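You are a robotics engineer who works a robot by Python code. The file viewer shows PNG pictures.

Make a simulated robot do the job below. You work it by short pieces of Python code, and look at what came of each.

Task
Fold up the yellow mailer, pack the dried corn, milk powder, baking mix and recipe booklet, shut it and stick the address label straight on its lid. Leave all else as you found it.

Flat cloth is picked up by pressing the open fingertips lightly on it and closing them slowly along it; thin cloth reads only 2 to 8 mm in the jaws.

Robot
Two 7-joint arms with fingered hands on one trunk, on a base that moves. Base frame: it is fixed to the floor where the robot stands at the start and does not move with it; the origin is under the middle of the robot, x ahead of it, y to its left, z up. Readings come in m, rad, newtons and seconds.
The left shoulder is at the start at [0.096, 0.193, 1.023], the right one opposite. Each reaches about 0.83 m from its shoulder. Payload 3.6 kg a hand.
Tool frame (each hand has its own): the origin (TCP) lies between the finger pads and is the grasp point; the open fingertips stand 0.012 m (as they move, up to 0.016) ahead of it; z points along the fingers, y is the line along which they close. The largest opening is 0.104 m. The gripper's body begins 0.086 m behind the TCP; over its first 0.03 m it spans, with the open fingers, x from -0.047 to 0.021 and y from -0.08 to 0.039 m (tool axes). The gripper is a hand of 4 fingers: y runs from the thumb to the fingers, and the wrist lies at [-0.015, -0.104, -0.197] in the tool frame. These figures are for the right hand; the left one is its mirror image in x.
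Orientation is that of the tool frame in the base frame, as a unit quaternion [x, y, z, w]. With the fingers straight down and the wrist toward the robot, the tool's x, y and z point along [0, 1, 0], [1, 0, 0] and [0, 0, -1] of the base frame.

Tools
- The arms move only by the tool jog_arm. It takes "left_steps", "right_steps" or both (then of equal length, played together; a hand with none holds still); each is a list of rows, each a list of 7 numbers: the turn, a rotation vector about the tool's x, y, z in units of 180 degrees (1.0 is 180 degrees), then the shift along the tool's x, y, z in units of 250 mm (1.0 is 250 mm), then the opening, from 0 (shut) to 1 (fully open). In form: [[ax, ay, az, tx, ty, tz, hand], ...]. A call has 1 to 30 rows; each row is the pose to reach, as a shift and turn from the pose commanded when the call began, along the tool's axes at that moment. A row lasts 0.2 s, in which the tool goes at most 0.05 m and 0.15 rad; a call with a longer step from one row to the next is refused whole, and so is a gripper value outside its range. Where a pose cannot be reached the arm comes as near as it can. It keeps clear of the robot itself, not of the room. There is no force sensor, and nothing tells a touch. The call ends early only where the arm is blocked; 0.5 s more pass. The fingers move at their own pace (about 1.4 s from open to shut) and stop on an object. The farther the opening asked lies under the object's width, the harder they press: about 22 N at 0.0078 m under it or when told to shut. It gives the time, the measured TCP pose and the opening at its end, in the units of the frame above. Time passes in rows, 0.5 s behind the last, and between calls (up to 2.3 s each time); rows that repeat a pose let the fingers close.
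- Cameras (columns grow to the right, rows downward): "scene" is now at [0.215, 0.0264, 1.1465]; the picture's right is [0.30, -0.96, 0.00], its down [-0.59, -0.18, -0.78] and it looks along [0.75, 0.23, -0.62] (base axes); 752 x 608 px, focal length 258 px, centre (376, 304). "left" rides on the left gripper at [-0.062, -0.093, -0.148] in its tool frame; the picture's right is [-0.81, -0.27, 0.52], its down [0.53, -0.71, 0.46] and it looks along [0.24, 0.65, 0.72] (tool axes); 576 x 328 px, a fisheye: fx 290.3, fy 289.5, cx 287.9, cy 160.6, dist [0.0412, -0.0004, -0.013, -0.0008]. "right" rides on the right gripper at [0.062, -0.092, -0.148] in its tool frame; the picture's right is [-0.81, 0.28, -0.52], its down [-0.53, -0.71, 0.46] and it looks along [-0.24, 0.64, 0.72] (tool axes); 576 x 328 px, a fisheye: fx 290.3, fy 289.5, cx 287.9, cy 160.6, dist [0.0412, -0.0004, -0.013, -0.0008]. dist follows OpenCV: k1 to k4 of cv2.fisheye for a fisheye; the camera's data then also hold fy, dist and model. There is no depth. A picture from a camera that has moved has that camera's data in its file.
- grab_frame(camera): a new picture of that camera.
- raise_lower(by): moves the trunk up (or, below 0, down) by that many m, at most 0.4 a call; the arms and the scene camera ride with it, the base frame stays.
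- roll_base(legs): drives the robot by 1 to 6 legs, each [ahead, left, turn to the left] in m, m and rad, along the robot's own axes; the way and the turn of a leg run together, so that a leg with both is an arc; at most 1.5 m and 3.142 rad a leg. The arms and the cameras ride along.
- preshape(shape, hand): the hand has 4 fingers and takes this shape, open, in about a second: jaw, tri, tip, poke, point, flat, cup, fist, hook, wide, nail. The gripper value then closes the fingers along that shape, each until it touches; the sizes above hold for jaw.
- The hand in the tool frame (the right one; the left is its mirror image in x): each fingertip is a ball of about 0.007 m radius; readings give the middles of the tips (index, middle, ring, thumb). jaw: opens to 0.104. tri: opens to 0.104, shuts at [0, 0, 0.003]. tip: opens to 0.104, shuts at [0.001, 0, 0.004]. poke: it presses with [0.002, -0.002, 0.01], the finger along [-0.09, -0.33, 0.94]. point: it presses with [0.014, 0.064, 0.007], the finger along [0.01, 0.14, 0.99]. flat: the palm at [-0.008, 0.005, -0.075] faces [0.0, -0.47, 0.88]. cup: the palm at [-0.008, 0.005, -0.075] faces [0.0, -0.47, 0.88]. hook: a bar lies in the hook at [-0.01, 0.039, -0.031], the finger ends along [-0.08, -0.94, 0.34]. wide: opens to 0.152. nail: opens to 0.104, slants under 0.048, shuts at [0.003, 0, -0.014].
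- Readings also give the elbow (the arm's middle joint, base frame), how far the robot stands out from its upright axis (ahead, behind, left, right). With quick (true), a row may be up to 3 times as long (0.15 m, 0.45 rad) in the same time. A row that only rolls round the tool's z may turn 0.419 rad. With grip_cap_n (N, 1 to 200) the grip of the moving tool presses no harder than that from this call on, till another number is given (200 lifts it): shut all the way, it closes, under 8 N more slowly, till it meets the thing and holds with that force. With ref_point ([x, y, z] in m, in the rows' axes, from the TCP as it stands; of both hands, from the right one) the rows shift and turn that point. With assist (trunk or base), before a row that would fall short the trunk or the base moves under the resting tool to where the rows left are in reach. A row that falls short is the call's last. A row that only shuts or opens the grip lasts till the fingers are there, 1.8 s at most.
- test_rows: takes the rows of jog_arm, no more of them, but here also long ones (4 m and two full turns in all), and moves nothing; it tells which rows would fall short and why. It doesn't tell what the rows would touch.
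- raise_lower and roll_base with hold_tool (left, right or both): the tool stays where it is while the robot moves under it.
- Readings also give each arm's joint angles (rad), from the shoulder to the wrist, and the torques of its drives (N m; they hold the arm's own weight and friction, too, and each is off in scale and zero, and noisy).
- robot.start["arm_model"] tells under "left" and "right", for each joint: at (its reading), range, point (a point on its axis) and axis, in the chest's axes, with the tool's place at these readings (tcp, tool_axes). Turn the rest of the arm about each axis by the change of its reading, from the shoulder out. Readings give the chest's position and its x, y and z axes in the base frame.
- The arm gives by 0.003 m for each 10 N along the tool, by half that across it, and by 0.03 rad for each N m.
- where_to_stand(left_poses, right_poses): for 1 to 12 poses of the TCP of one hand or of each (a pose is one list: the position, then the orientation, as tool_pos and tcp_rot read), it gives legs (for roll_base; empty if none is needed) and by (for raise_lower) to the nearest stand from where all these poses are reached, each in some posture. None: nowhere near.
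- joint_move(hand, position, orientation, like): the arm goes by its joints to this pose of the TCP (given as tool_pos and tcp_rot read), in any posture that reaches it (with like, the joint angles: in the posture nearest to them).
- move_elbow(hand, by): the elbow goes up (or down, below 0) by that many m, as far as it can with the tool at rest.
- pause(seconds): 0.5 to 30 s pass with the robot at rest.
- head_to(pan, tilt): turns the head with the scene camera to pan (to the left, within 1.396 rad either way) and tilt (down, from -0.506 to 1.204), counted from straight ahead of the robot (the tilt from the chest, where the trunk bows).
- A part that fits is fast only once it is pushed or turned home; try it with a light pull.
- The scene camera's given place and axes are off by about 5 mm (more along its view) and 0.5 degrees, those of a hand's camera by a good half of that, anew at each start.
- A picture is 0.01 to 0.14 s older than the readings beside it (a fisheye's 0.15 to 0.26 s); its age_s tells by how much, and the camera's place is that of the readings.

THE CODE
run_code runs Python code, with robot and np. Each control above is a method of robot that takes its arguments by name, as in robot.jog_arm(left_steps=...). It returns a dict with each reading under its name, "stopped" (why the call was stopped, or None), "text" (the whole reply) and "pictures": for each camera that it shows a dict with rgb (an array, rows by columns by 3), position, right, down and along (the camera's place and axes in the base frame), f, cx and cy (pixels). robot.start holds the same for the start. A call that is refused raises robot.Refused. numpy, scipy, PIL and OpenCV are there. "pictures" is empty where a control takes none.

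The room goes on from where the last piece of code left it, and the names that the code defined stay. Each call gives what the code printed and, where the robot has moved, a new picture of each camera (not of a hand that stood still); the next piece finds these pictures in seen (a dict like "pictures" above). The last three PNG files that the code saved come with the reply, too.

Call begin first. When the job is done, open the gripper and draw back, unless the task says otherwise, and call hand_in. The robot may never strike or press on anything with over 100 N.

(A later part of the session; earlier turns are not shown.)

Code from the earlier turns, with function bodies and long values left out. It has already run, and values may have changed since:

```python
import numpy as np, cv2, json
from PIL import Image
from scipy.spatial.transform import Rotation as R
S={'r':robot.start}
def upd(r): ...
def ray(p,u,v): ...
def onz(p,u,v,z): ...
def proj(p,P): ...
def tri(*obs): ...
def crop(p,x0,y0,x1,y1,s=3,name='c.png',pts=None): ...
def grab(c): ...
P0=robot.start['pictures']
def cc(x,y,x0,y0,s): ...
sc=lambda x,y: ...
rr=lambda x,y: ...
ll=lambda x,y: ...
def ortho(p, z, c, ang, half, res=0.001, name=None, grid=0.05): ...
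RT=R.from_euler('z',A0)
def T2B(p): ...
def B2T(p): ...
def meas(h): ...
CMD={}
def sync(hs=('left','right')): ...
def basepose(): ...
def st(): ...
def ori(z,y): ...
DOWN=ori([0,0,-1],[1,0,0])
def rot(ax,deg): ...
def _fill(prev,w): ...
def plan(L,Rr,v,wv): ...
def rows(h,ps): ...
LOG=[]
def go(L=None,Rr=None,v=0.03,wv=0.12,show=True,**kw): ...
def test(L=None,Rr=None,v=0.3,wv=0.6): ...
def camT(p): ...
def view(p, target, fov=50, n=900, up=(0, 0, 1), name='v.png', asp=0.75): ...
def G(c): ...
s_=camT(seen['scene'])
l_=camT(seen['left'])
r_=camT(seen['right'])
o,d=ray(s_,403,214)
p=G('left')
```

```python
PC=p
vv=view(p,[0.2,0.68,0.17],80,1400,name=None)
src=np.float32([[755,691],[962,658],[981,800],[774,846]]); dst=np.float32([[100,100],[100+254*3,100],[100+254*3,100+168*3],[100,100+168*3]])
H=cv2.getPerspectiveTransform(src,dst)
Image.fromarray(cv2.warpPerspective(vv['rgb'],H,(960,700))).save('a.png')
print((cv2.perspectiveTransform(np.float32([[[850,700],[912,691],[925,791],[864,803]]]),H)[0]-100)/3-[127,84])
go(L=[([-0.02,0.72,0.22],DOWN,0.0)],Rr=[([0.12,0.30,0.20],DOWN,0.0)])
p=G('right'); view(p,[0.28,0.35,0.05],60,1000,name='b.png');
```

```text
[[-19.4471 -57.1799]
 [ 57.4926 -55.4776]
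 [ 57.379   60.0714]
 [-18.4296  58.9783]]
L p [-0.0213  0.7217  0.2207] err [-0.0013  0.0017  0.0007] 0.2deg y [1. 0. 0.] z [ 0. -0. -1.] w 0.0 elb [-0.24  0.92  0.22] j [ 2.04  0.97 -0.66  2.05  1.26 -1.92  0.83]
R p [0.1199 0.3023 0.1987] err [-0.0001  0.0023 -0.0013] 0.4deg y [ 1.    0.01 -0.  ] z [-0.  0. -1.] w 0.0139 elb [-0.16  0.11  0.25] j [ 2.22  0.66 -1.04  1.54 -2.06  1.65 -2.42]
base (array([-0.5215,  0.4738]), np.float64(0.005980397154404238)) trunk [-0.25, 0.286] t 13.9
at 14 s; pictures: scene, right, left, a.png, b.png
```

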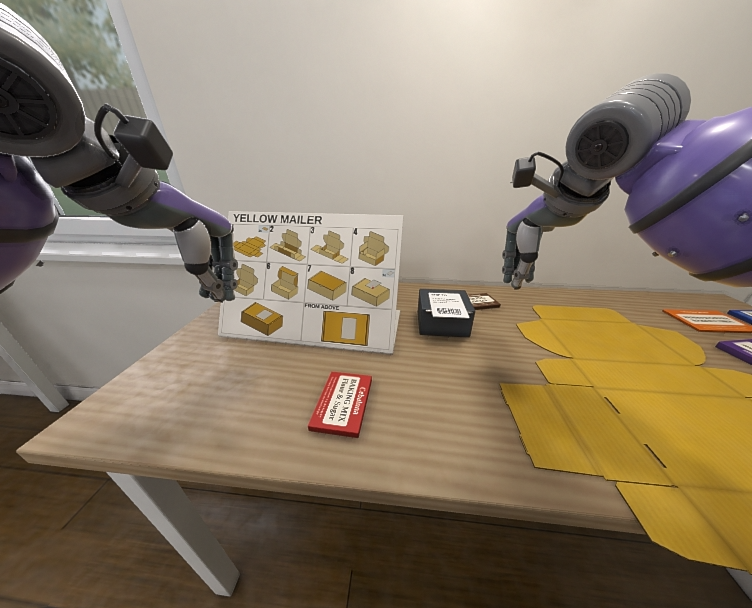

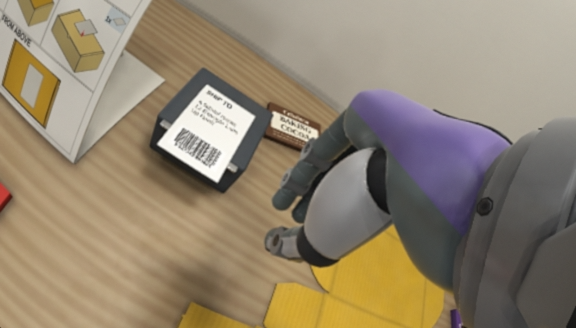

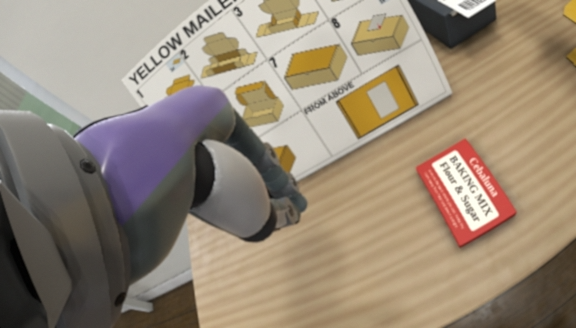

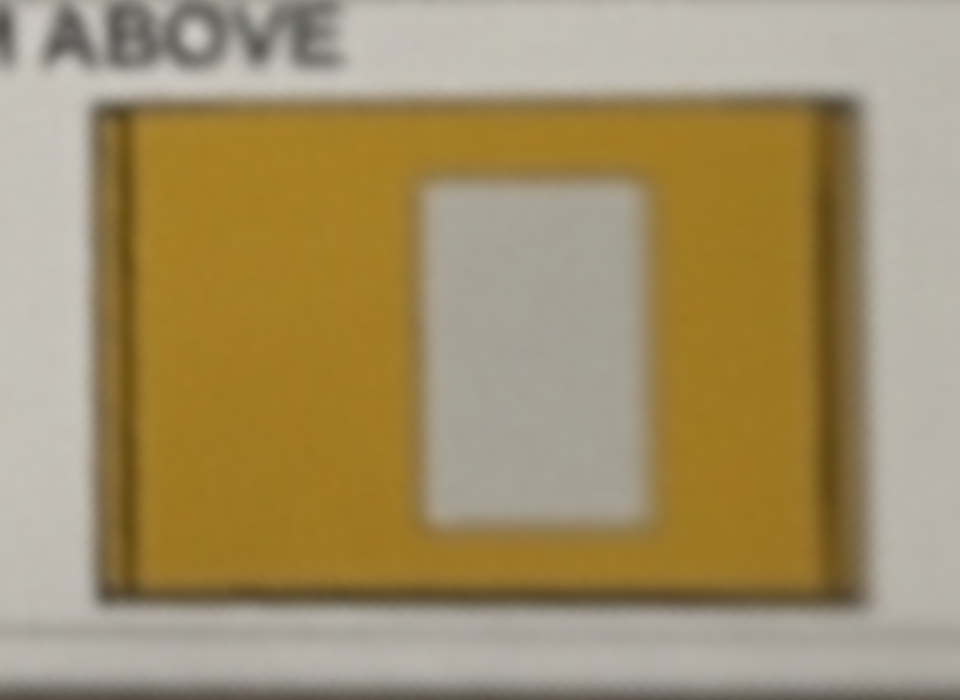

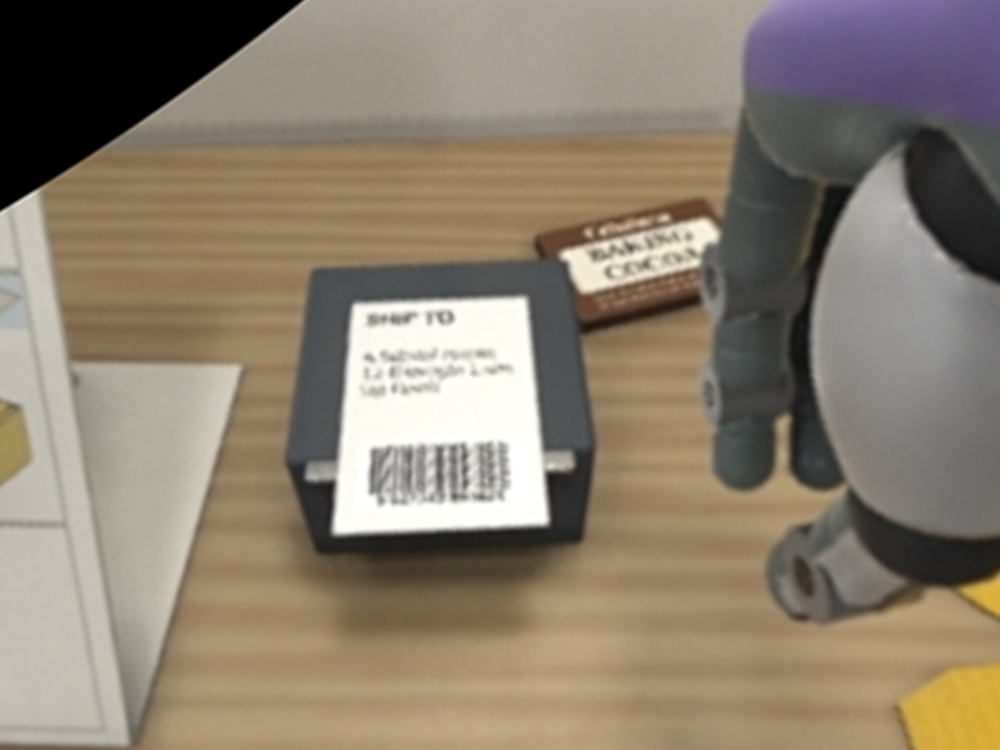

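```python
s0=camT(P0['scene']); s2=camT(seen['scene']); r2=camT(seen['right'])
print('wall floor',onz(s0,600,482,-0.795),onz(s0,700,575,-0.795),'leg',onz(s0,513,422,-0.795))
print('wall corner',ray(s0,487,200))
vr=view(p,[0.28,0.35,0.05],60,1000,name=None)
crop(s2,400,270,520,350,8,'a.png')
crop(r_,180,10,350,140,6,'b.png')
PD=(vr,s2,r_)
```

```text
wall floor [-0.3929 -0.5738 -0.795 ] [-0.6753 -0.5956 -0.795 ] leg [-0.0805 -0.4605 -0.795 ]
wall corner (array([-0.3456,  0.352 ,  0.3515]), array([ 0.6487, -0.7148, -0.2612]))
at 14 s; pictures: a.png, b.png
```

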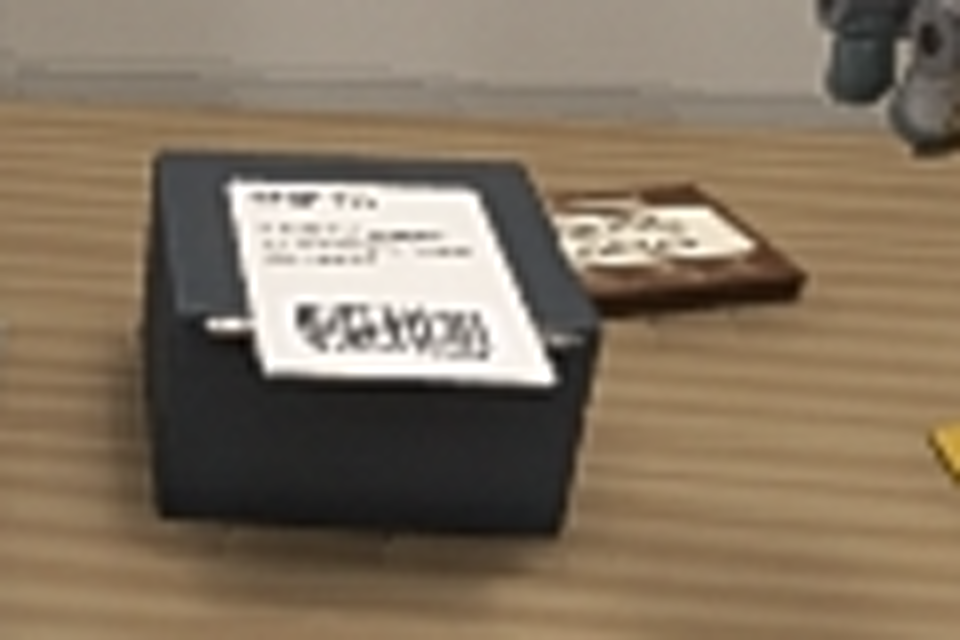

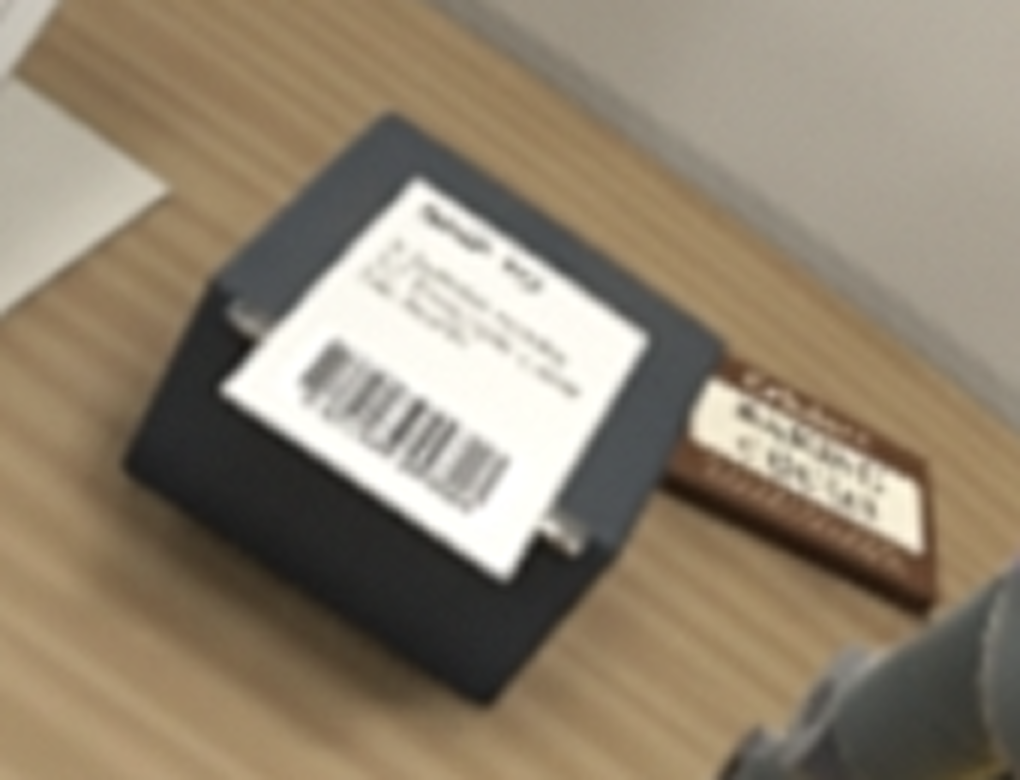

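```python
a=lambda x,y:(s2,*cc(x,y,400,270,8)); b=lambda x,y:(r_,*cc(x,y,180,10,6))
for n,o in dict(FL=[a(266,375),b(221,388),(vr,332,533)],FR=[a(558,385),b(508,584),(vr,550,527)],BL=[a(228,181),b(416,177),(vr,353,301)],BR=[a(478,188),b(648,336),(vr,529,295)],
   boxFL=[a(158,515),b(124,466),(vr,315,552)],boxFR=[a(560,533),b(487,708),(vr,584,541)],topBL=[a(157,150),b(392,110),(vr,311,267)],topFR=[a(600,322),b(617,548),(vr,595,443)]).items():
    print(n,*tri(*o))
go(L=[([-0.02,0.68,0.22],DOWN,0.0)],Rr=[([-0.02,0.28,0.22],DOWN,0.0)],show=False)
def drive(X,Y,a=0.0,**kw):
    (x,y),h=basepose(); d=R.from_euler('z',-h).apply([X-x,Y-y,0])
    legs=[[float(d[0]),float(d[1]),0.0]]
    if abs(a-h)>0.01: legs.append([0,0,float(a-h)])
    r=upd(robot.roll_base(legs=legs,**kw)); LOG.append(r['text']); sync(); st()
drive(-0.50,0.05)
r=upd(robot.head_to(pan=0.0,tilt=0.65))
```

```text
FL [0.1842 0.4148 0.0803] [0.0007, 0.0014, 0.0013]
FR [0.1815 0.3384 0.083 ] [0.0017, 0.0014, 0.0012]
BL [0.2996 0.4155 0.0808] [0.0024, 0.0019, 0.0022]
BR [0.2951 0.3392 0.0847] [0.0022, 0.0022, 0.0024]
boxFL [0.2177 0.4352 0.0087] [0.0019, 0.0011, 0.0012]
boxFR [0.2146 0.3187 0.0128] [0.0021, 0.0019, 0.0022]
topBL [0.3263 0.436  0.0778] [0.003, 0.0017, 0.0016]
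topFR [0.2165 0.3194 0.0824] [0.0024, 0.0028, 0.0023]
L p [-0.0005  0.253   0.2214] err [0. 0. 0.] 0.0deg y [1. 0. 0.] z [ 0. -0. -1.] w 0.0 elb [-0.2   0.48  0.24] j [ 2.2   0.92 -0.86  2.07  1.3  -1.88  0.96]
R p [ 0.0007 -0.1471  0.2195] err [0. 0. 0.] 0.0deg y [1.   0.01 0.  ] z [ 0. -0. -1.] w 0.0 elb [-0.21 -0.38  0.26] j [ 2.28  0.96 -0.96  2.08 -1.8   1.82 -2.15]
base (array([-0.5059,  0.0497]), np.float64(0.00798039715440424)) trunk [-0.25, 0.286] t 20.0
at 21 s; pictures: scene, right, left
```

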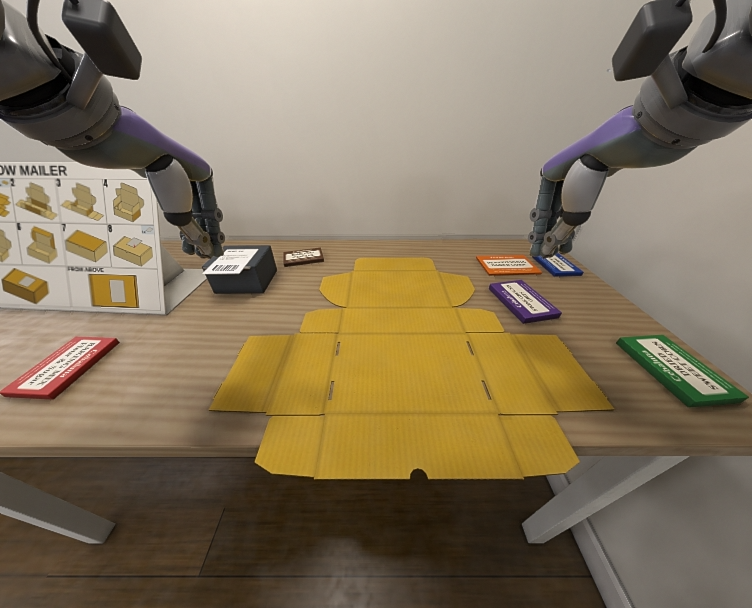

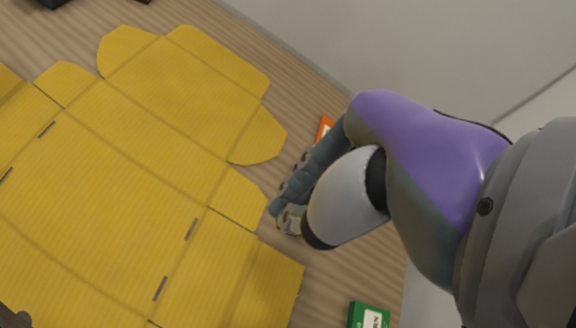

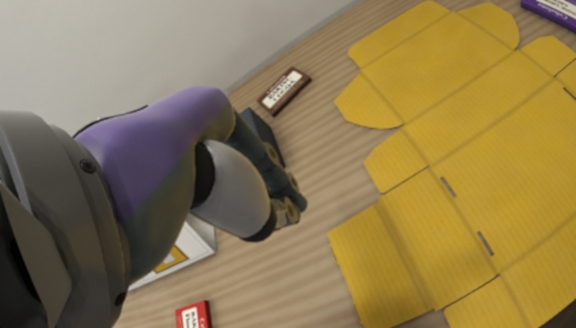

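```python
S3=camT(seen['scene'])
go(Rr=[([0.19,-0.33,0.16],rot('z',-35)*rot('y',-10)*DOWN,0.0)])
p=G('right'); PR1=p; ortho_t=lambda p,z,c,half,res,name,grid=.05: ortho(p,z,c,0,half,res,name,grid)
ortho_t(p,0.015,[0.28,-0.35],(.2,.22),0.0004,'a.png');
```

```text
L p [0.0004 0.2529 0.2212] err [ 0.0009 -0.0002 -0.0002] 0.0deg y [1. 0. 0.] z [ 0. -0. -1.] w 0.0 elb [-0.2   0.48  0.24] j [ 2.2   0.92 -0.86  2.07  1.3  -1.88  0.96]
R p [ 0.1899 -0.3292  0.1588] err [-0.0001  0.0008 -0.0012] 0.4deg y [ 0.8  -0.57  0.17] z [ 0.14 -0.1  -0.99] w 0.0 elb [-0.18 -0.36  0.23] j [ 2.17  0.87 -1.14  1.37 -2.39  1.52 -2.17]
base (array([-0.5059,  0.0494]), np.float64(0.00798039715440424)) trunk [-0.25, 0.286] t 23.4
at 23 s; pictures: scene, right, a.png
```

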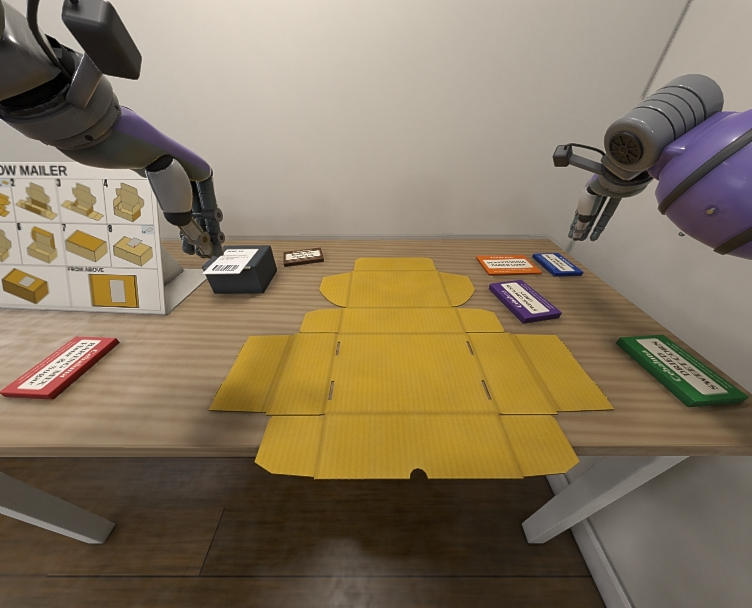

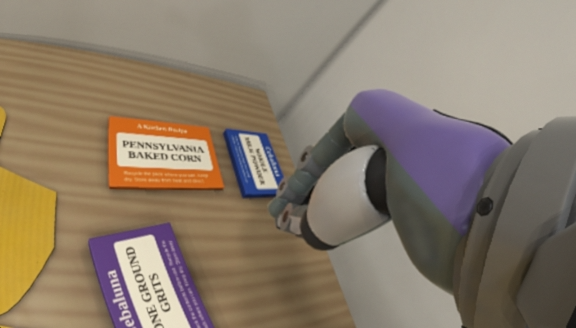

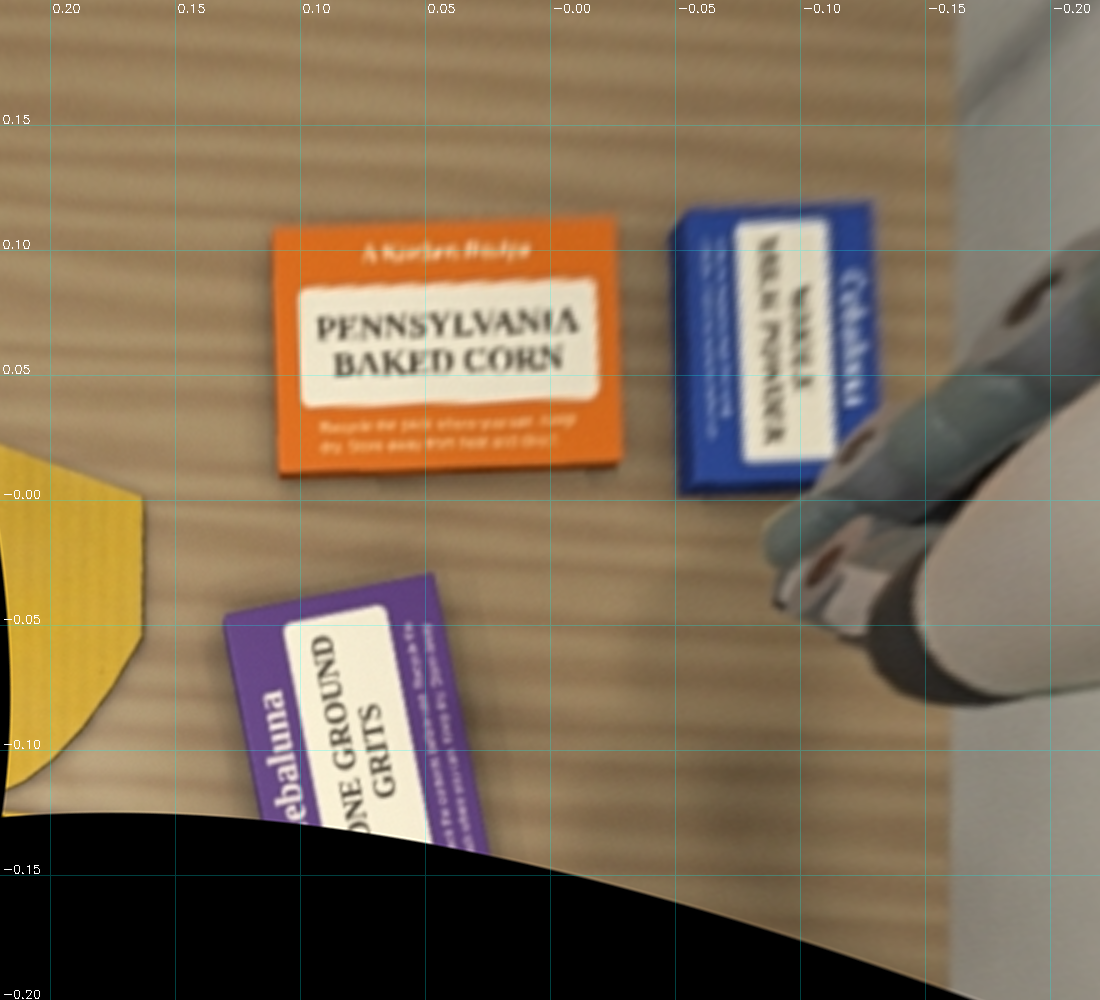

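```python
go(Rr=[([0.0,-0.15,0.22],DOWN,0.0)],show=False)
r=upd(robot.raise_lower(by=0.10)); sync(); print(B2T(r['chest position']),r['chest axes'][0]); st()
def Q(yaw=0,tilt=0,roll=0): return rot('z',yaw)*rot('y',-tilt)*DOWN*rot('z',roll)
go(L=[([-0.02,0.35,0.25],Q(0,10),0.0)],Rr=[([0.0,0.06,0.27],Q(90,35),0.0)])
```

```text
[-0.4397  0.0517  0.3341] [0.6273, 0.5772, -0.5229]
L p [0.0005 0.253  0.3204] err [0. 0. 0.] 0.0deg y [1. 0. 0.] z [ 0.   -0.01 -1.  ] w 0.0 elb [-0.19  0.45  0.31] j [ 1.96  0.79 -0.66  2.    1.16 -2.01  0.86]
R p [ 0.0005 -0.1491  0.3177] err [0. 0. 0.] 0.0deg y [ 1. -0.  0.] z [ 0.  0. -1.] w 0.0 elb [-0.21 -0.37  0.34] j [ 2.11  0.9  -0.87  2.01 -1.87  1.87 -2.21]
base (array([-0.5059,  0.0494]), np.float64(0.00798039715440424)) trunk [-0.35, 0.186] t 27.4
L p [-0.0147  0.3214  0.2703] err [ 0.0053 -0.0286  0.0203] 2.9deg y [ 0.99 -0.01  0.12] z [ 0.12 -0.   -0.99] w 0.0 elb [-0.3   0.53  0.3 ] j [ 1.76  1.2  -0.65  2.2   1.2  -1.62  0.82]
R p [-0.0025 -0.0175  0.2893] err [-0.0025 -0.0775  0.0193] 35.7deg y [0.55 0.74 0.39] z [ 0.12  0.39 -0.91] w 0.0 elb [-0.2  -0.34  0.22] j [ 1.59  0.74 -0.49  2.02 -1.64  1.3  -3.01]
base (array([-0.5059,  0.0494]), np.float64(0.00798039715440424)) trunk [-0.35, 0.186] t 30.0
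at 30 s; pictures: scene, right, left
```

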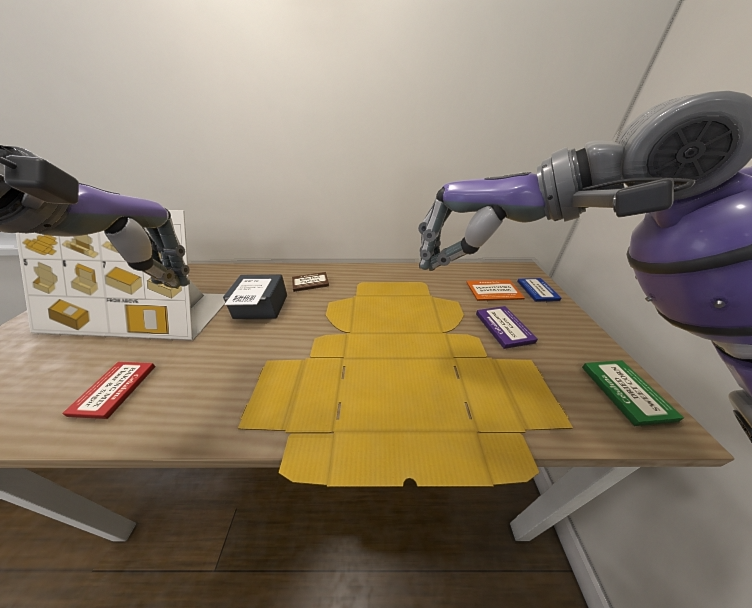

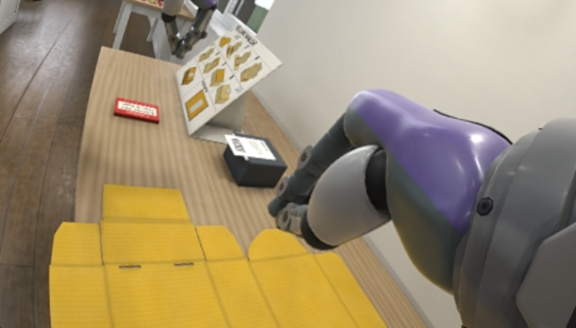

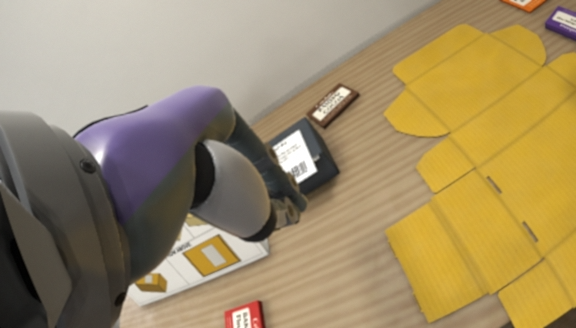

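```python
print(LOG[-1][:500]); print([k for k in S['r'].keys()])
AM=robot.start['arm_model']
def fk_chest(h,j):
    m=AM[h]; Rm=np.eye(3); t=np.zeros(3); pts=[]; axs=[]
    for i in range(7):
        a=np.array(m['axis'][i]);a/=np.linalg.norm(a); c=np.array(m['point'][i])
        pts.append(Rm@c+t); axs.append(Rm@a)
        Ri=R.from_rotvec(a*(j[i]-m['at'][i])).as_matrix()
        t=Rm@(c-Ri@c)+t; Rm=Rm@Ri
    return Rm@np.array(m['tcp'])+t, Rm@np.array(m['tool_axes']).T, np.array(pts), np.array(axs)
def chestT():
    r=S['r']; return B2T(r['chest position']), RT.inv().as_matrix()@np.array(r['chest axes']).T
def fk(h,j,ch=None):
    c,M=ch or chestT(); p,Rm,pts,axs=fk_chest(h,j)
    return c+M@p, M@Rm, c+pts@M.T, axs@M.T
for h in('left','right'):
    p,M,pts,_=fk(h,S['r'][h+'_joint angles']); print(h,p,meas(h)[0],np.degrees((R.from_matrix(M)*meas(h)[1].inv()).magnitude())); print(pts)
print(chestT())
```

```text
clock: 30.0
left_tool_pos: [0.4799, 0.2269, 1.0653]
left_tcp_rot: [0.405, 0.912, 0.057, 0.025]
left_width: 0.0
left_shape: jaw
left_fingertips: [[-0.0047, 0.0046, 0.0043], [0.0106, 0.0011, 0.0033], [0.0269, 0.0034, 0.0003], [0.0009, -0.0008, 0.001]]
left_joint angles: [1.763, 1.199, -0.654, 2.204, 1.199, -1.621, 0.815]
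left_joint torques: [10.79, 1.61, 5.85, -1.29, -0.42, 0.47, -0.01]
left_elbow: [0.1329, 0.1901, 1.0946]
right_tool_pos: [0.7174, -0.0151, 1.0843]
right_tcp_rot: [-0.061, 0.976, 0.
['stopped', 'text', 'clock', 'left_tool_pos', 'left_tcp_rot', 'left_width', 'left_shape', 'left_fingertips', 'left_joint angles', 'left_joint torques', 'left_elbow', 'right_tool_pos', 'right_tcp_rot', 'right_width', 'right_shape', 'right_fingertips', 'right_joint angles', 'right_joint torques', 'right_elbow', 'right hand out of reach, approached as far as the arm can', "left joints allow a turn about the tool's z of", "right joints allow a turn about the tool's z of", 'trunk travel left (down, up)', 'robot x, y, heading', 'stands out', 'chest position', 'chest axes', 'head pan, tilt', 'pictures']
left [-0.0139  0.3207  0.2726] [-0.0147  0.3214  0.2703] 0.1377455650554489
[[-0.423   0.1752  0.3246]
 [-0.4233  0.2432  0.3246]
 [-0.3917  0.3306  0.3127]
 [-0.2945  0.5279  0.3007]
 [-0.2309  0.479   0.3545]
 [-0.142   0.3365  0.4553]
 [-0.1037  0.3363  0.4157]]
right [-0.0017 -0.0184  0.2901] [-0.0025 -0.0175  0.2893] 0.1286184455216939
[[-0.4221 -0.074   0.3245]
 [-0.4218 -0.142   0.3245]
 [-0.3621 -0.2052  0.2899]
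 [-0.202  -0.3426  0.2265]
 [-0.1423 -0.2999  0.2894]
 [-0.0702 -0.1811  0.4274]
 [-0.0468 -0.1395  0.4002]]
(array([-0.4396,  0.0505,  0.335 ]), array([[ 0.8523, -0.0037,  0.5231],
       [ 0.0032,  0.9999,  0.0019],
       [-0.523 ,  0.0001,  0.8523]]))
at 30 s; pictures: none, as the robot has not moved
```

```python
from scipy.optimize import least_squares
RNG=np.array(AM['left']['range'])
def ik(h,p,q,j0=None,ch=None,w=0.02):
    j0=np.array(S['r'][h+'_joint angles'] if j0 is None else j0,float); ch=ch or chestT(); Mq=q.as_matrix()
    j0=np.clip(j0,RNG[:,0]+.02,RNG[:,1]-.02)
    def f(j):
        a,M,_,_=fk(h,j,ch)
        return np.r_[(a-p)*10,R.from_matrix(M@Mq.T).as_rotvec()*2,(j-j0)*w]
    s=least_squares(f,j0,bounds=(RNG[:,0]+.01,RNG[:,1]-.01))
    a,M,pts,_=fk(h,s.x,ch)
    return s.x,np.linalg.norm(a-p),np.degrees(R.from_matrix(M@Mq.T).magnitude()),pts
def chk(h,poses,j0=None,ch=None):
    for p,q,*_ in poses:
        j0,e,a,pts=ik(h,np.array(p,float),q,j0,ch)
        print(h[0],np.round(p,3),'e %.4f %.1f'%(e,a),'j',j0.round(2),'marg %.2f'%np.min(np.minimum(j0-RNG[:,0],RNG[:,1]-j0)),'elb',pts[3].round(2),'wr',pts[5].round(2))
    return j0
def jm(h,p,q,like=None):
    kw={} if like is None else {'like':[float(x) for x in like]}
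    r=upd(robot.joint_move(hand=h,position=[float(x) for x in T2B(p)],orientation=[float(x) for x in (RT*q).as_quat()],**kw)); LOG.append(r['text']); sync([h]); st()
STD=set(robot.start.keys())
def go(L=None,Rr=None,v=0.03,wv=0.12,show=True,**kw):
    out=plan(L,Rr,v,wv); n=len(next(iter(out.values()))); i=0
    while i<n:
        m=min(30,n-i)
        for j in range(1,m):
            if any((out[h][i+j][1]*CMD[h][1].inv()).magnitude()>2.9 for h in out): m=j; break
        r=upd(robot.jog_arm(**{h+'_steps':rows(h,out[h][i:i+m]) for h in out},**kw)); LOG.append(r['text'])
        ex={k:r[k] for k in r if k not in STD and 'allow a turn' not in k}
        if ex: print('NOTE',ex)
        if r.get('stopped') or any('out of reach' in k for k in ex):
            for h in out: CMD[h]=(*meas(h),out[h][i+m-1][2])
            st(); return False
        for h in out: CMD[h]=out[h][i+m-1]
        i+=m
    if show: st()
    return True
print(LOG[-1][500:])
sync()
j=chk('right',[([0.0,-0.05,0.27],Q(80,35))],[1.6,.75,-.5,2.0,1.5,-1.3,0.1])
jm('right',[0.0,-0.05,0.27],Q(80,35),j)
```

```text
195, -0.079]
right_width: 0.0
right_shape: jaw
right_fingertips: [[0.0065, 0.0029, 0.004], [-0.0105, 0.0017, 0.0027], [-0.028, 0.0024, 0.0018], [-0.001, -0.0019, 0.0012]]
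right_joint angles: [1.593, 0.745, -0.487, 2.023, -1.641, 1.299, -3.012]
right_joint torques: [12.13, 3.75, 4.6, -1.33, -0.06, -0.65, 0.03]
right_elbow: [0.7873, -0.3883, 1.0191]
right hand out of reach, approached as far as the arm can: row 10 (row 10: joint 7 at its end (1 is at the shoulder); short by 0.018 m and 0.157 rad)
left joints allow a turn about the tool's z of: [3.491, -2.269]
right joints allow a turn about the tool's z of: [6.283, 0.0]
trunk travel left (down, up): [-0.35, 0.186]
robot x, y, heading: [0.3006, -0.3051, 0.748]
stands out: [0.55, 0.273, 0.552, 0.472]
chest position: [0.3488, -0.2596, 1.13]
chest axes: [[0.6272, 0.5771, -0.523], [-0.677, 0.7359, 0.0001], [0.385, 0.3541, 0.8523]]
head pan, tilt: [-0.002, 0.651]
r [ 0.   -0.05  0.27] e 0.0000 0.0 j [ 1.38  0.66 -0.25  1.8   1.86 -1.38 -0.59] marg 0.63 elb [-0.22 -0.33  0.18] wr [-0.02 -0.25  0.37]
L p [-0.0138  0.3208  0.27  ] err [ 0.0009 -0.0006 -0.0003] 0.2deg y [ 0.99 -0.    0.12] z [ 0.12 -0.   -0.99] w 0.0 elb [-0.29  0.53  0.3 ] j [ 1.79  1.21 -0.68  2.2   1.21 -1.61  0.82]
R p [ 0.0004 -0.0498  0.2707] err [0. 0. 0.] 0.0deg y [0.14 0.8  0.58] z [ 0.1   0.57 -0.82] w 0.0 elb [-0.24 -0.38  0.23] j [ 1.54  0.92 -0.6   1.8   2.12 -1.11 -0.72]
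base (array([-0.5059,  0.0494]), np.float64(0.00798039715440424)) trunk [-0.35, 0.186] t 35.3
at 35 s; pictures: scene, right
```

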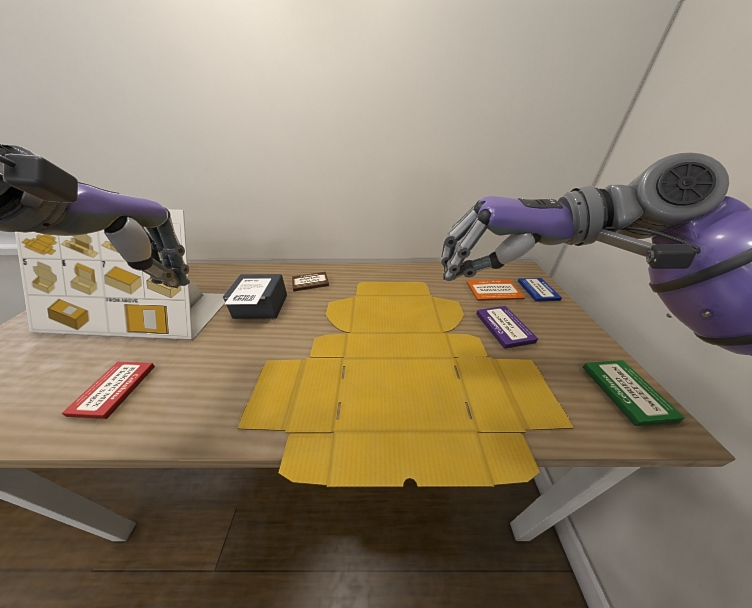

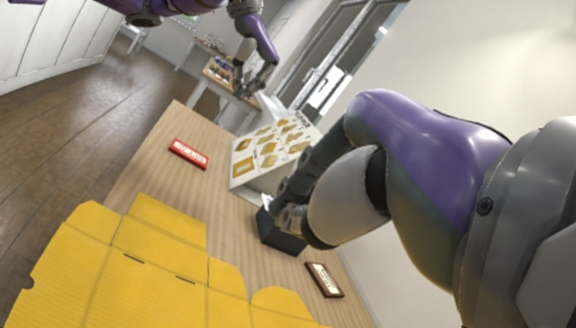

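```python
cam=camT(seen['scene'])['position']; print(cam)
Pc=np.array([-0.08,0.05,0.36]); xax=cam-Pc; xax/=np.linalg.norm(xax)
z=np.array([0,0.85,-0.5]); z-=xax*(z@xax); z/=np.linalg.norm(z); q=ori(z,np.cross(z,xax))
chk('right',[(Pc+[0,0.04,-0.02],q)])
go(Rr=[(Pc+[0,0.04,-0.02],q,0.0)])
def sil(h,p,name=None,x=0.0,res=0.0005):
    P,q=meas(h); M=q.as_matrix()
    ys=np.arange(-.13,.13,res); zs=np.arange(-.16,.04,res)
    Z,Y=np.meshgrid(zs,ys,indexing='ij')
    W=P+x*M[:,0]+Y[...,None]*M[:,1]+Z[...,None]*M[:,2]
    u=proj(p,W.reshape(-1,3)).reshape(*Z.shape,2).astype(np.float32)
    im=cv2.remap(p['rgb'],u[...,0],u[...,1],cv2.INTER_CUBIC); ov=im.copy()
    for g in np.arange(-.12,.13,.02): cv2.line(ov,(int((g+.13)/res),0),(int((g+.13)/res),999),(0,255,255) if abs(g)>1e-6 else (255,0,0),1)
    for g in np.arange(-.16,.04,.02): cv2.line(ov,(0,int((g+.16)/res)),(999,int((g+.16)/res)),(0,255,255) if abs(g)>1e-6 else (255,0,0),1)
    return cv2.addWeighted(im,.7,ov,.3,0)
def shape(h,s,g=None):
    r=upd(robot.preshape(shape=s,hand=h)); CMD[h]=(CMD[h][0],CMD[h][1],1.0)
    if g is not None: grip(h,g)
def grip(h,g,n=1,**kw):
    r=upd(robot.jog_arm(**{h+'_steps':[[0,0,0,0,0,0,float(g)]]*n},**kw)); CMD[h]=(CMD[h][0],CMD[h][1],g); return r[h+'_width']
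ims=[]
for s_,g in [('jaw',0),('jaw',.4),('jaw',1),('poke',None),('point',None),('nail',0),('nail',.3),('flat',None),('hook',None)]:
    shape('right',s_,g); robot.pause(seconds=.5); im=sil('right',G('scene')); cv2.putText(im,f'{s_} {g}',(5,390),0,.7,(255,255,255),2); ims.append(im); print(s_,g,S['r']['right_fingertips'],S['r']['right_width'])
Image.fromarray(np.vstack([np.hstack(ims[i:i+3]) for i in(0,3,6)])).save('a.png')
```

```text
[-0.3048  0.0516  0.4511]
r [-0.08  0.09  0.34] e 0.0000 0.0 j [ 1.46  0.73 -0.68  2.07  2.18 -0.6  -0.34] marg 0.44 elb [-0.21 -0.33  0.19] wr [-0.07 -0.13  0.34]
L p [-0.0139  0.3207  0.2701] err [ 0.0009 -0.0007 -0.0002] 0.2deg y [ 0.99 -0.    0.12] z [ 0.12 -0.   -0.99] w 0.0 elb [-0.3   0.53  0.3 ] j [ 1.79  1.21 -0.68  2.2   1.21 -1.61  0.82]
R p [-0.0788  0.0899  0.3372] err [ 0.0012 -0.0001 -0.0028] 0.5deg y [0.34 0.48 0.81] z [-0.18  0.87 -0.45] w 0.0 elb [-0.21 -0.33  0.19] j [ 1.45  0.72 -0.66  2.07  2.15 -0.62 -0.3 ]
base (array([-0.5059,  0.0494]), np.float64(0.00798039715440424)) trunk [-0.35, 0.186] t 37.0
jaw 0 [[0.006, -0.0012, 0.0031], [-0.0106, 0.0033, 0.0041], [-0.0267, 0.0028, 0.0013], [0.0005, -0.0125, 0.0037]] 0.0001
jaw 0.4 [[0.0054, 0.0278, 0.0043], [-0.0111, 0.0283, 0.0036], [-0.0275, 0.0287, -0.0003], [0.0002, -0.0287, 0.0033]] 0.042
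jaw 1 [[0.0053, 0.0574, 0.0029], [-0.0104, 0.0598, 0.0033], [-0.0277, 0.06, -0.0001], [0.0002, -0.0589, 0.0022]] 0.0978
poke None [[0.0023, 0.0041, 0.0042], [-0.0088, -0.0032, -0.0448], [-0.0243, -0.0079, -0.0498], [0.0109, -0.0008, -0.0376]] 0.0002
point None [[0.0135, 0.0656, -0.0012], [-0.0099, -0.0083, -0.0522], [-0.0257, -0.0105, -0.0561], [0.0191, 0.0342, -0.0279]] 0.0002
nail 0 [[0.0036, 0.0036, -0.0139], [-0.0089, -0.0041, -0.0465], [-0.0252, -0.0076, -0.0551], [0.0022, -0.0087, -0.0153]] 0.0
nail 0.3 [[0.0018, 0.0229, -0.0128], [-0.009, -0.0037, -0.0468], [-0.0252, -0.0072, -0.0549], [0.0015, -0.0227, -0.0156]] 0.031
flat None [[0.0102, 0.0927, -0.0201], [-0.0111, 0.104, -0.0171], [-0.033, 0.0918, -0.0189], [0.0485, 0.053, -0.0467]] 0.0957
hook None [[0.0083, 0.0351, -0.0148], [-0.0111, 0.0411, -0.0077], [-0.0276, 0.0332, -0.0152], [0.0486, 0.0495, -0.0438]] 0.0401
at 66 s; pictures: scene, right, a.png
```

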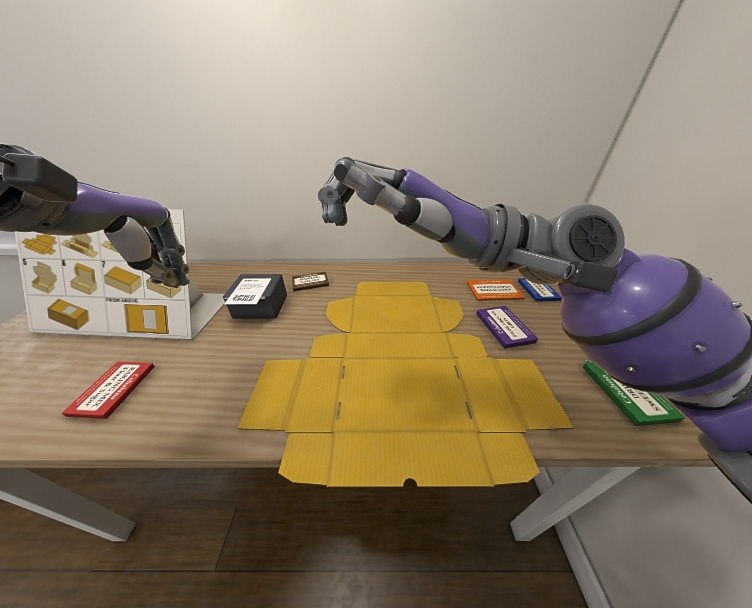

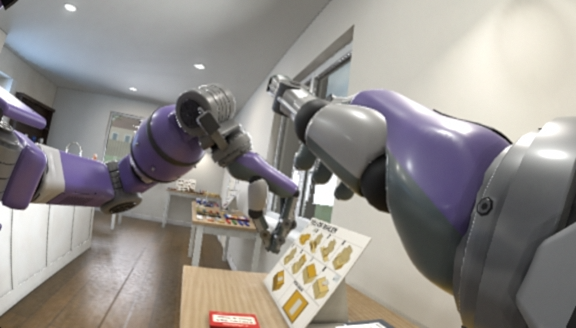

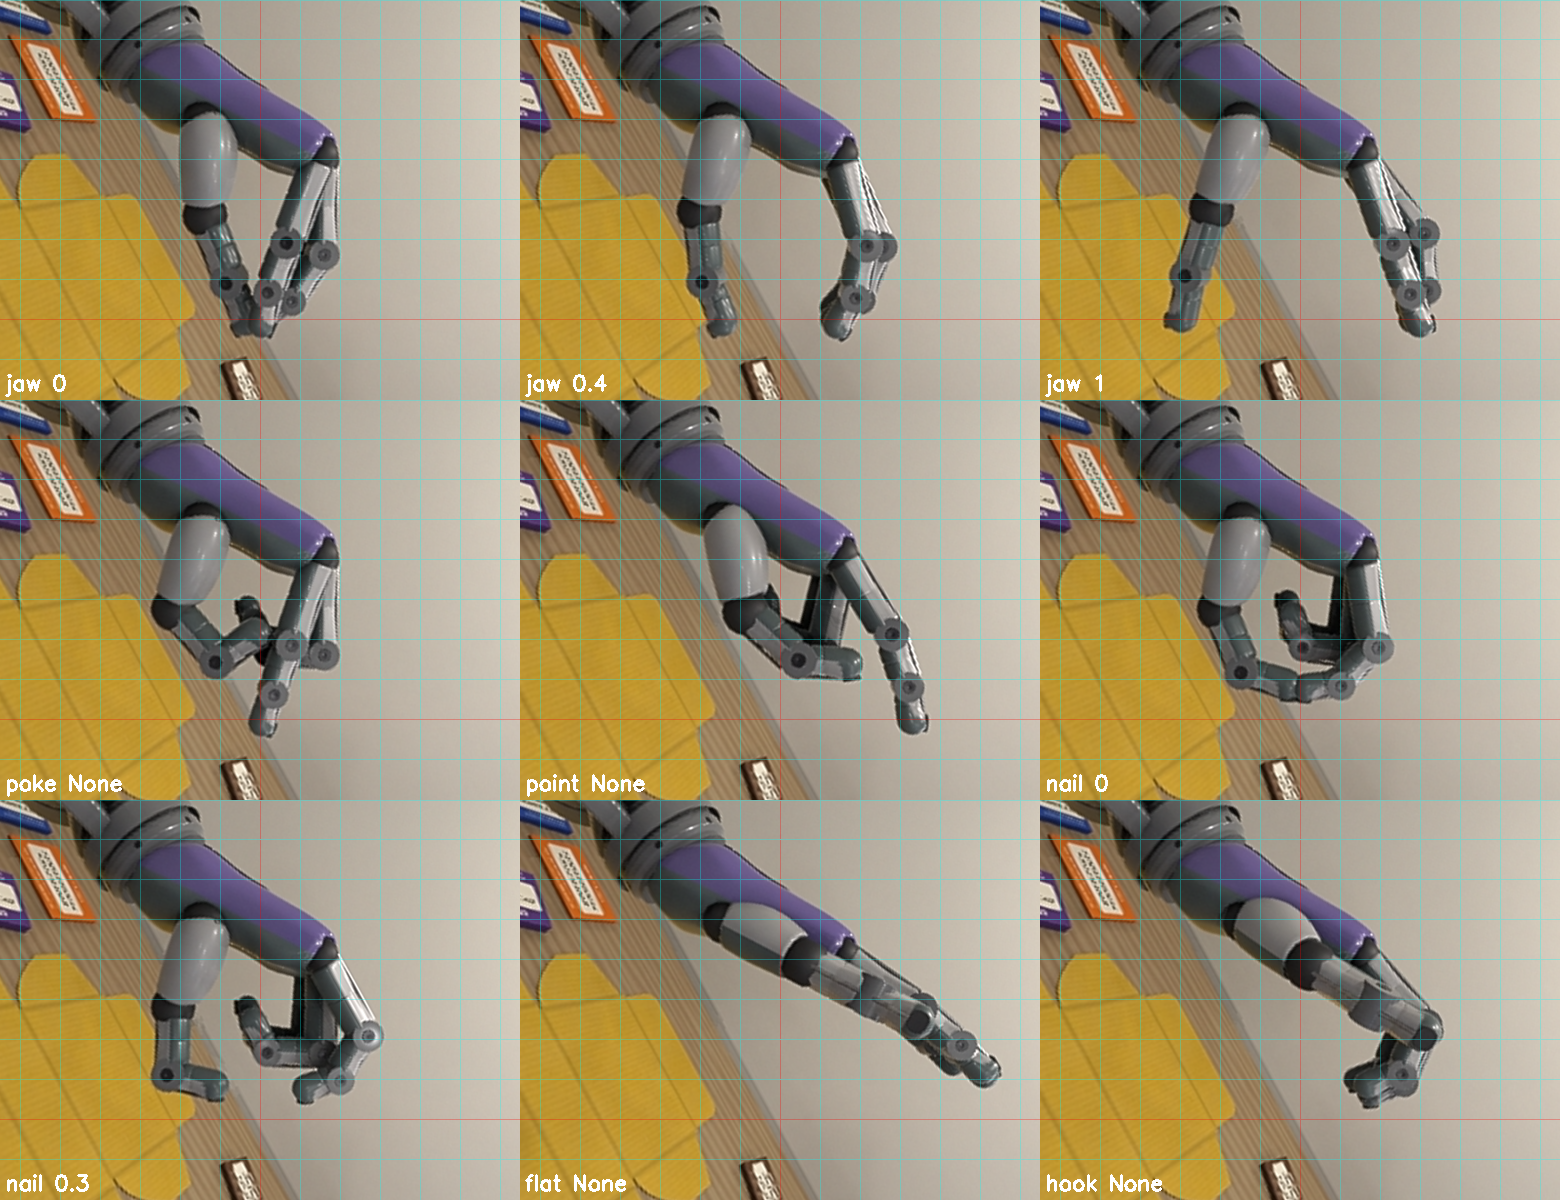

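```python
shape('right','flat')
chk('right',[([-0.05,-0.15,0.25],Q(45,10)),([-0.24,-0.13,0.1],Q(45,15)),([-0.24,-0.13,-0.06],Q(45,15))])
chk('left',[([0.0,0.10,0.15],Q(-60,0)),([0.0,0.05,0.02],Q(-70,0))])
go(Rr=[([-0.05,-0.18,0.25],Q(45,10))],show=False)
go(L=[([0.0,0.10,0.15],Q(-60,0),0.35),([0.0,0.05,0.035],Q(-70,0),0.35)])
def tips(h):
    p,q=meas(h); return p+q.apply(np.array(S['r'][h+'_fingertips']))
for z in (0.022,0.018,0.016,0.014,0.012,0.010):
    go(L=[([0.0,0.05,z],)],show=False); print(z,meas('left')[0],tips('left')[:,2],S['r']['left_joint torques'])
```

```text
r [-0.05 -0.15  0.25] e 0.0000 0.0 j [ 1.65  1.31 -0.65  2.2   1.68 -1.19  0.09] marg 0.32 elb [-0.32 -0.44  0.3 ] wr [-0.14 -0.26  0.43]
r [-0.24 -0.13  0.1 ] e 0.0426 13.6 j [ 2.08  2.02 -1.98  2.5   2.14 -0.54 -0.96] marg 0.01 elb [-0.53 -0.43  0.32] wr [-0.28 -0.32  0.23]
r [-0.24 -0.13 -0.06] e 0.0000 0.0 j [ 1.7   1.57 -2.35  2.45  2.26  0.4  -1.49] marg 0.06 elb [-0.41 -0.45  0.3 ] wr [-0.34 -0.25  0.1 ]
l [0.   0.1  0.15] e 0.0000 0.0 j [ 1.68  0.67 -0.92  1.94  1.32 -1.38  0.06] marg 0.57 elb [-0.18  0.42  0.23] wr [-0.04  0.2   0.35]
l [0.   0.05 0.02] e 0.0000 0.0 j [ 1.49  0.54 -1.08  1.77  1.19 -1.15 -0.2 ] marg 0.74 elb [-0.19  0.38  0.17] wr [-0.02  0.15  0.22]
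L p [0.001  0.0493 0.0346] err [ 0.001  -0.0007 -0.0004] 0.4deg y [ 0.34 -0.94 -0.01] z [-0.    0.01 -1.  ] w 0.0356 elb [-0.19  0.38  0.18] j [ 1.52  0.54 -1.06  1.78  1.21 -1.18 -0.19]
R p [-0.05   -0.1794  0.2511] err [-0.      0.0006  0.0011] 0.3deg y [0.7  0.7  0.17] z [ 0.12  0.12 -0.99] w 0.0 elb [-0.35 -0.44  0.31] j [ 1.66  1.41 -0.7   2.15  1.78 -1.15 -0.04]
base (array([-0.5059,  0.0494]), np.float64(0.00798039715440424)) trunk [-0.35, 0.186] t 72.9
0.022 [0.0032 0.0505 0.0217] [0.0176 0.0173 0.0219 0.0186] [15.22, -0.98, 6.56, 2.47, 0.27, 0.69, -0.03]
0.018 [0.0012 0.0505 0.0213] [0.0179 0.017  0.0216 0.018 ] [13.73, 0.55, 6.02, 2.12, 0.06, 0.36, -0.09]
0.016 [0.0011 0.0504 0.0212] [0.017  0.017  0.0217 0.0178] [12.62, 0.67, 4.75, 0.91, -0.07, 0.14, -0.15]
0.014 [0.0011 0.0502 0.0211] [0.0169 0.0169 0.0216 0.0177] [10.68, 1.34, 3.26, 1.06, 0.05, -0.48, -0.15]
0.012 [0.0013 0.0502 0.0213] [0.0175 0.0169 0.0216 0.0181] [9.4, 0.54, 2.23, 0.07, -0.11, -0.4, -0.22]
0.01 [0.0026 0.0496 0.0192] [0.0154 0.015  0.0196 0.0159] [7.94, 0.72, 0.99, -0.15, 0.1, -0.63, -0.09]
at 77 s; pictures: scene, right, left
```

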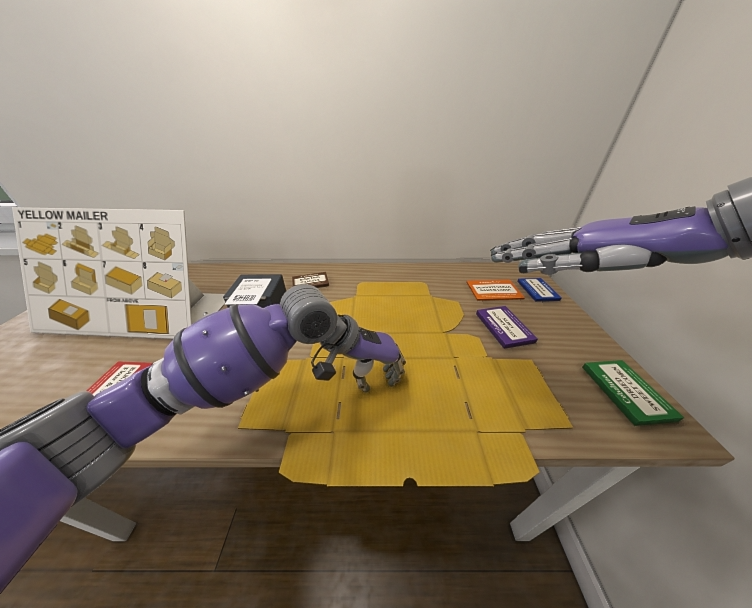

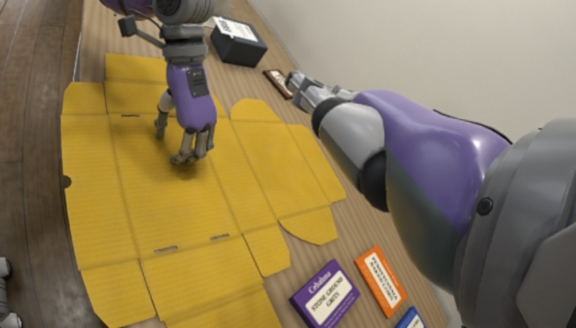

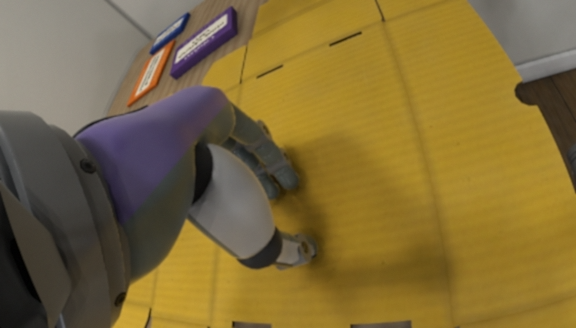

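```python
go(L=[([0.0,0.05,0.016],)])
pl,pr,ps=G('left'),G('right'),G('scene')
def darkc(p,P,rad=7):
    u=proj(p,P)[0]; x,y=int(round(u[0])),int(round(u[1]))
    return u
ims=[ortho(p,0.005,[0,0],0,(.19,.2),0.0008,None) for p in(pl,pr,ps)]
Image.fromarray(np.hstack(ims)).save('a.png')
crop(pl,200,0,576,328,3,'b.png')
```

```text
L p [0.0006 0.0496 0.0207] err [ 0.0006 -0.0004  0.0047] 0.2deg y [ 0.34 -0.94 -0.  ] z [ 0.  0. -1.] w 0.0339 elb [-0.19  0.39  0.17] j [ 1.5   0.55 -1.09  1.76  1.2  -1.14 -0.2 ]
R p [-0.0508 -0.1804  0.2501] err [-0.0008 -0.0004  0.0001] 0.3deg y [0.7  0.7  0.17] z [ 0.12  0.12 -0.99] w 0.0 elb [-0.35 -0.45  0.31] j [ 1.66  1.41 -0.7   2.15  1.78 -1.14 -0.04]
base (array([-0.5059,  0.0494]), np.float64(0.00798039715440424)) trunk [-0.35, 0.186] t 77.5
at 77 s; pictures: scene, left, a.png, b.png
```

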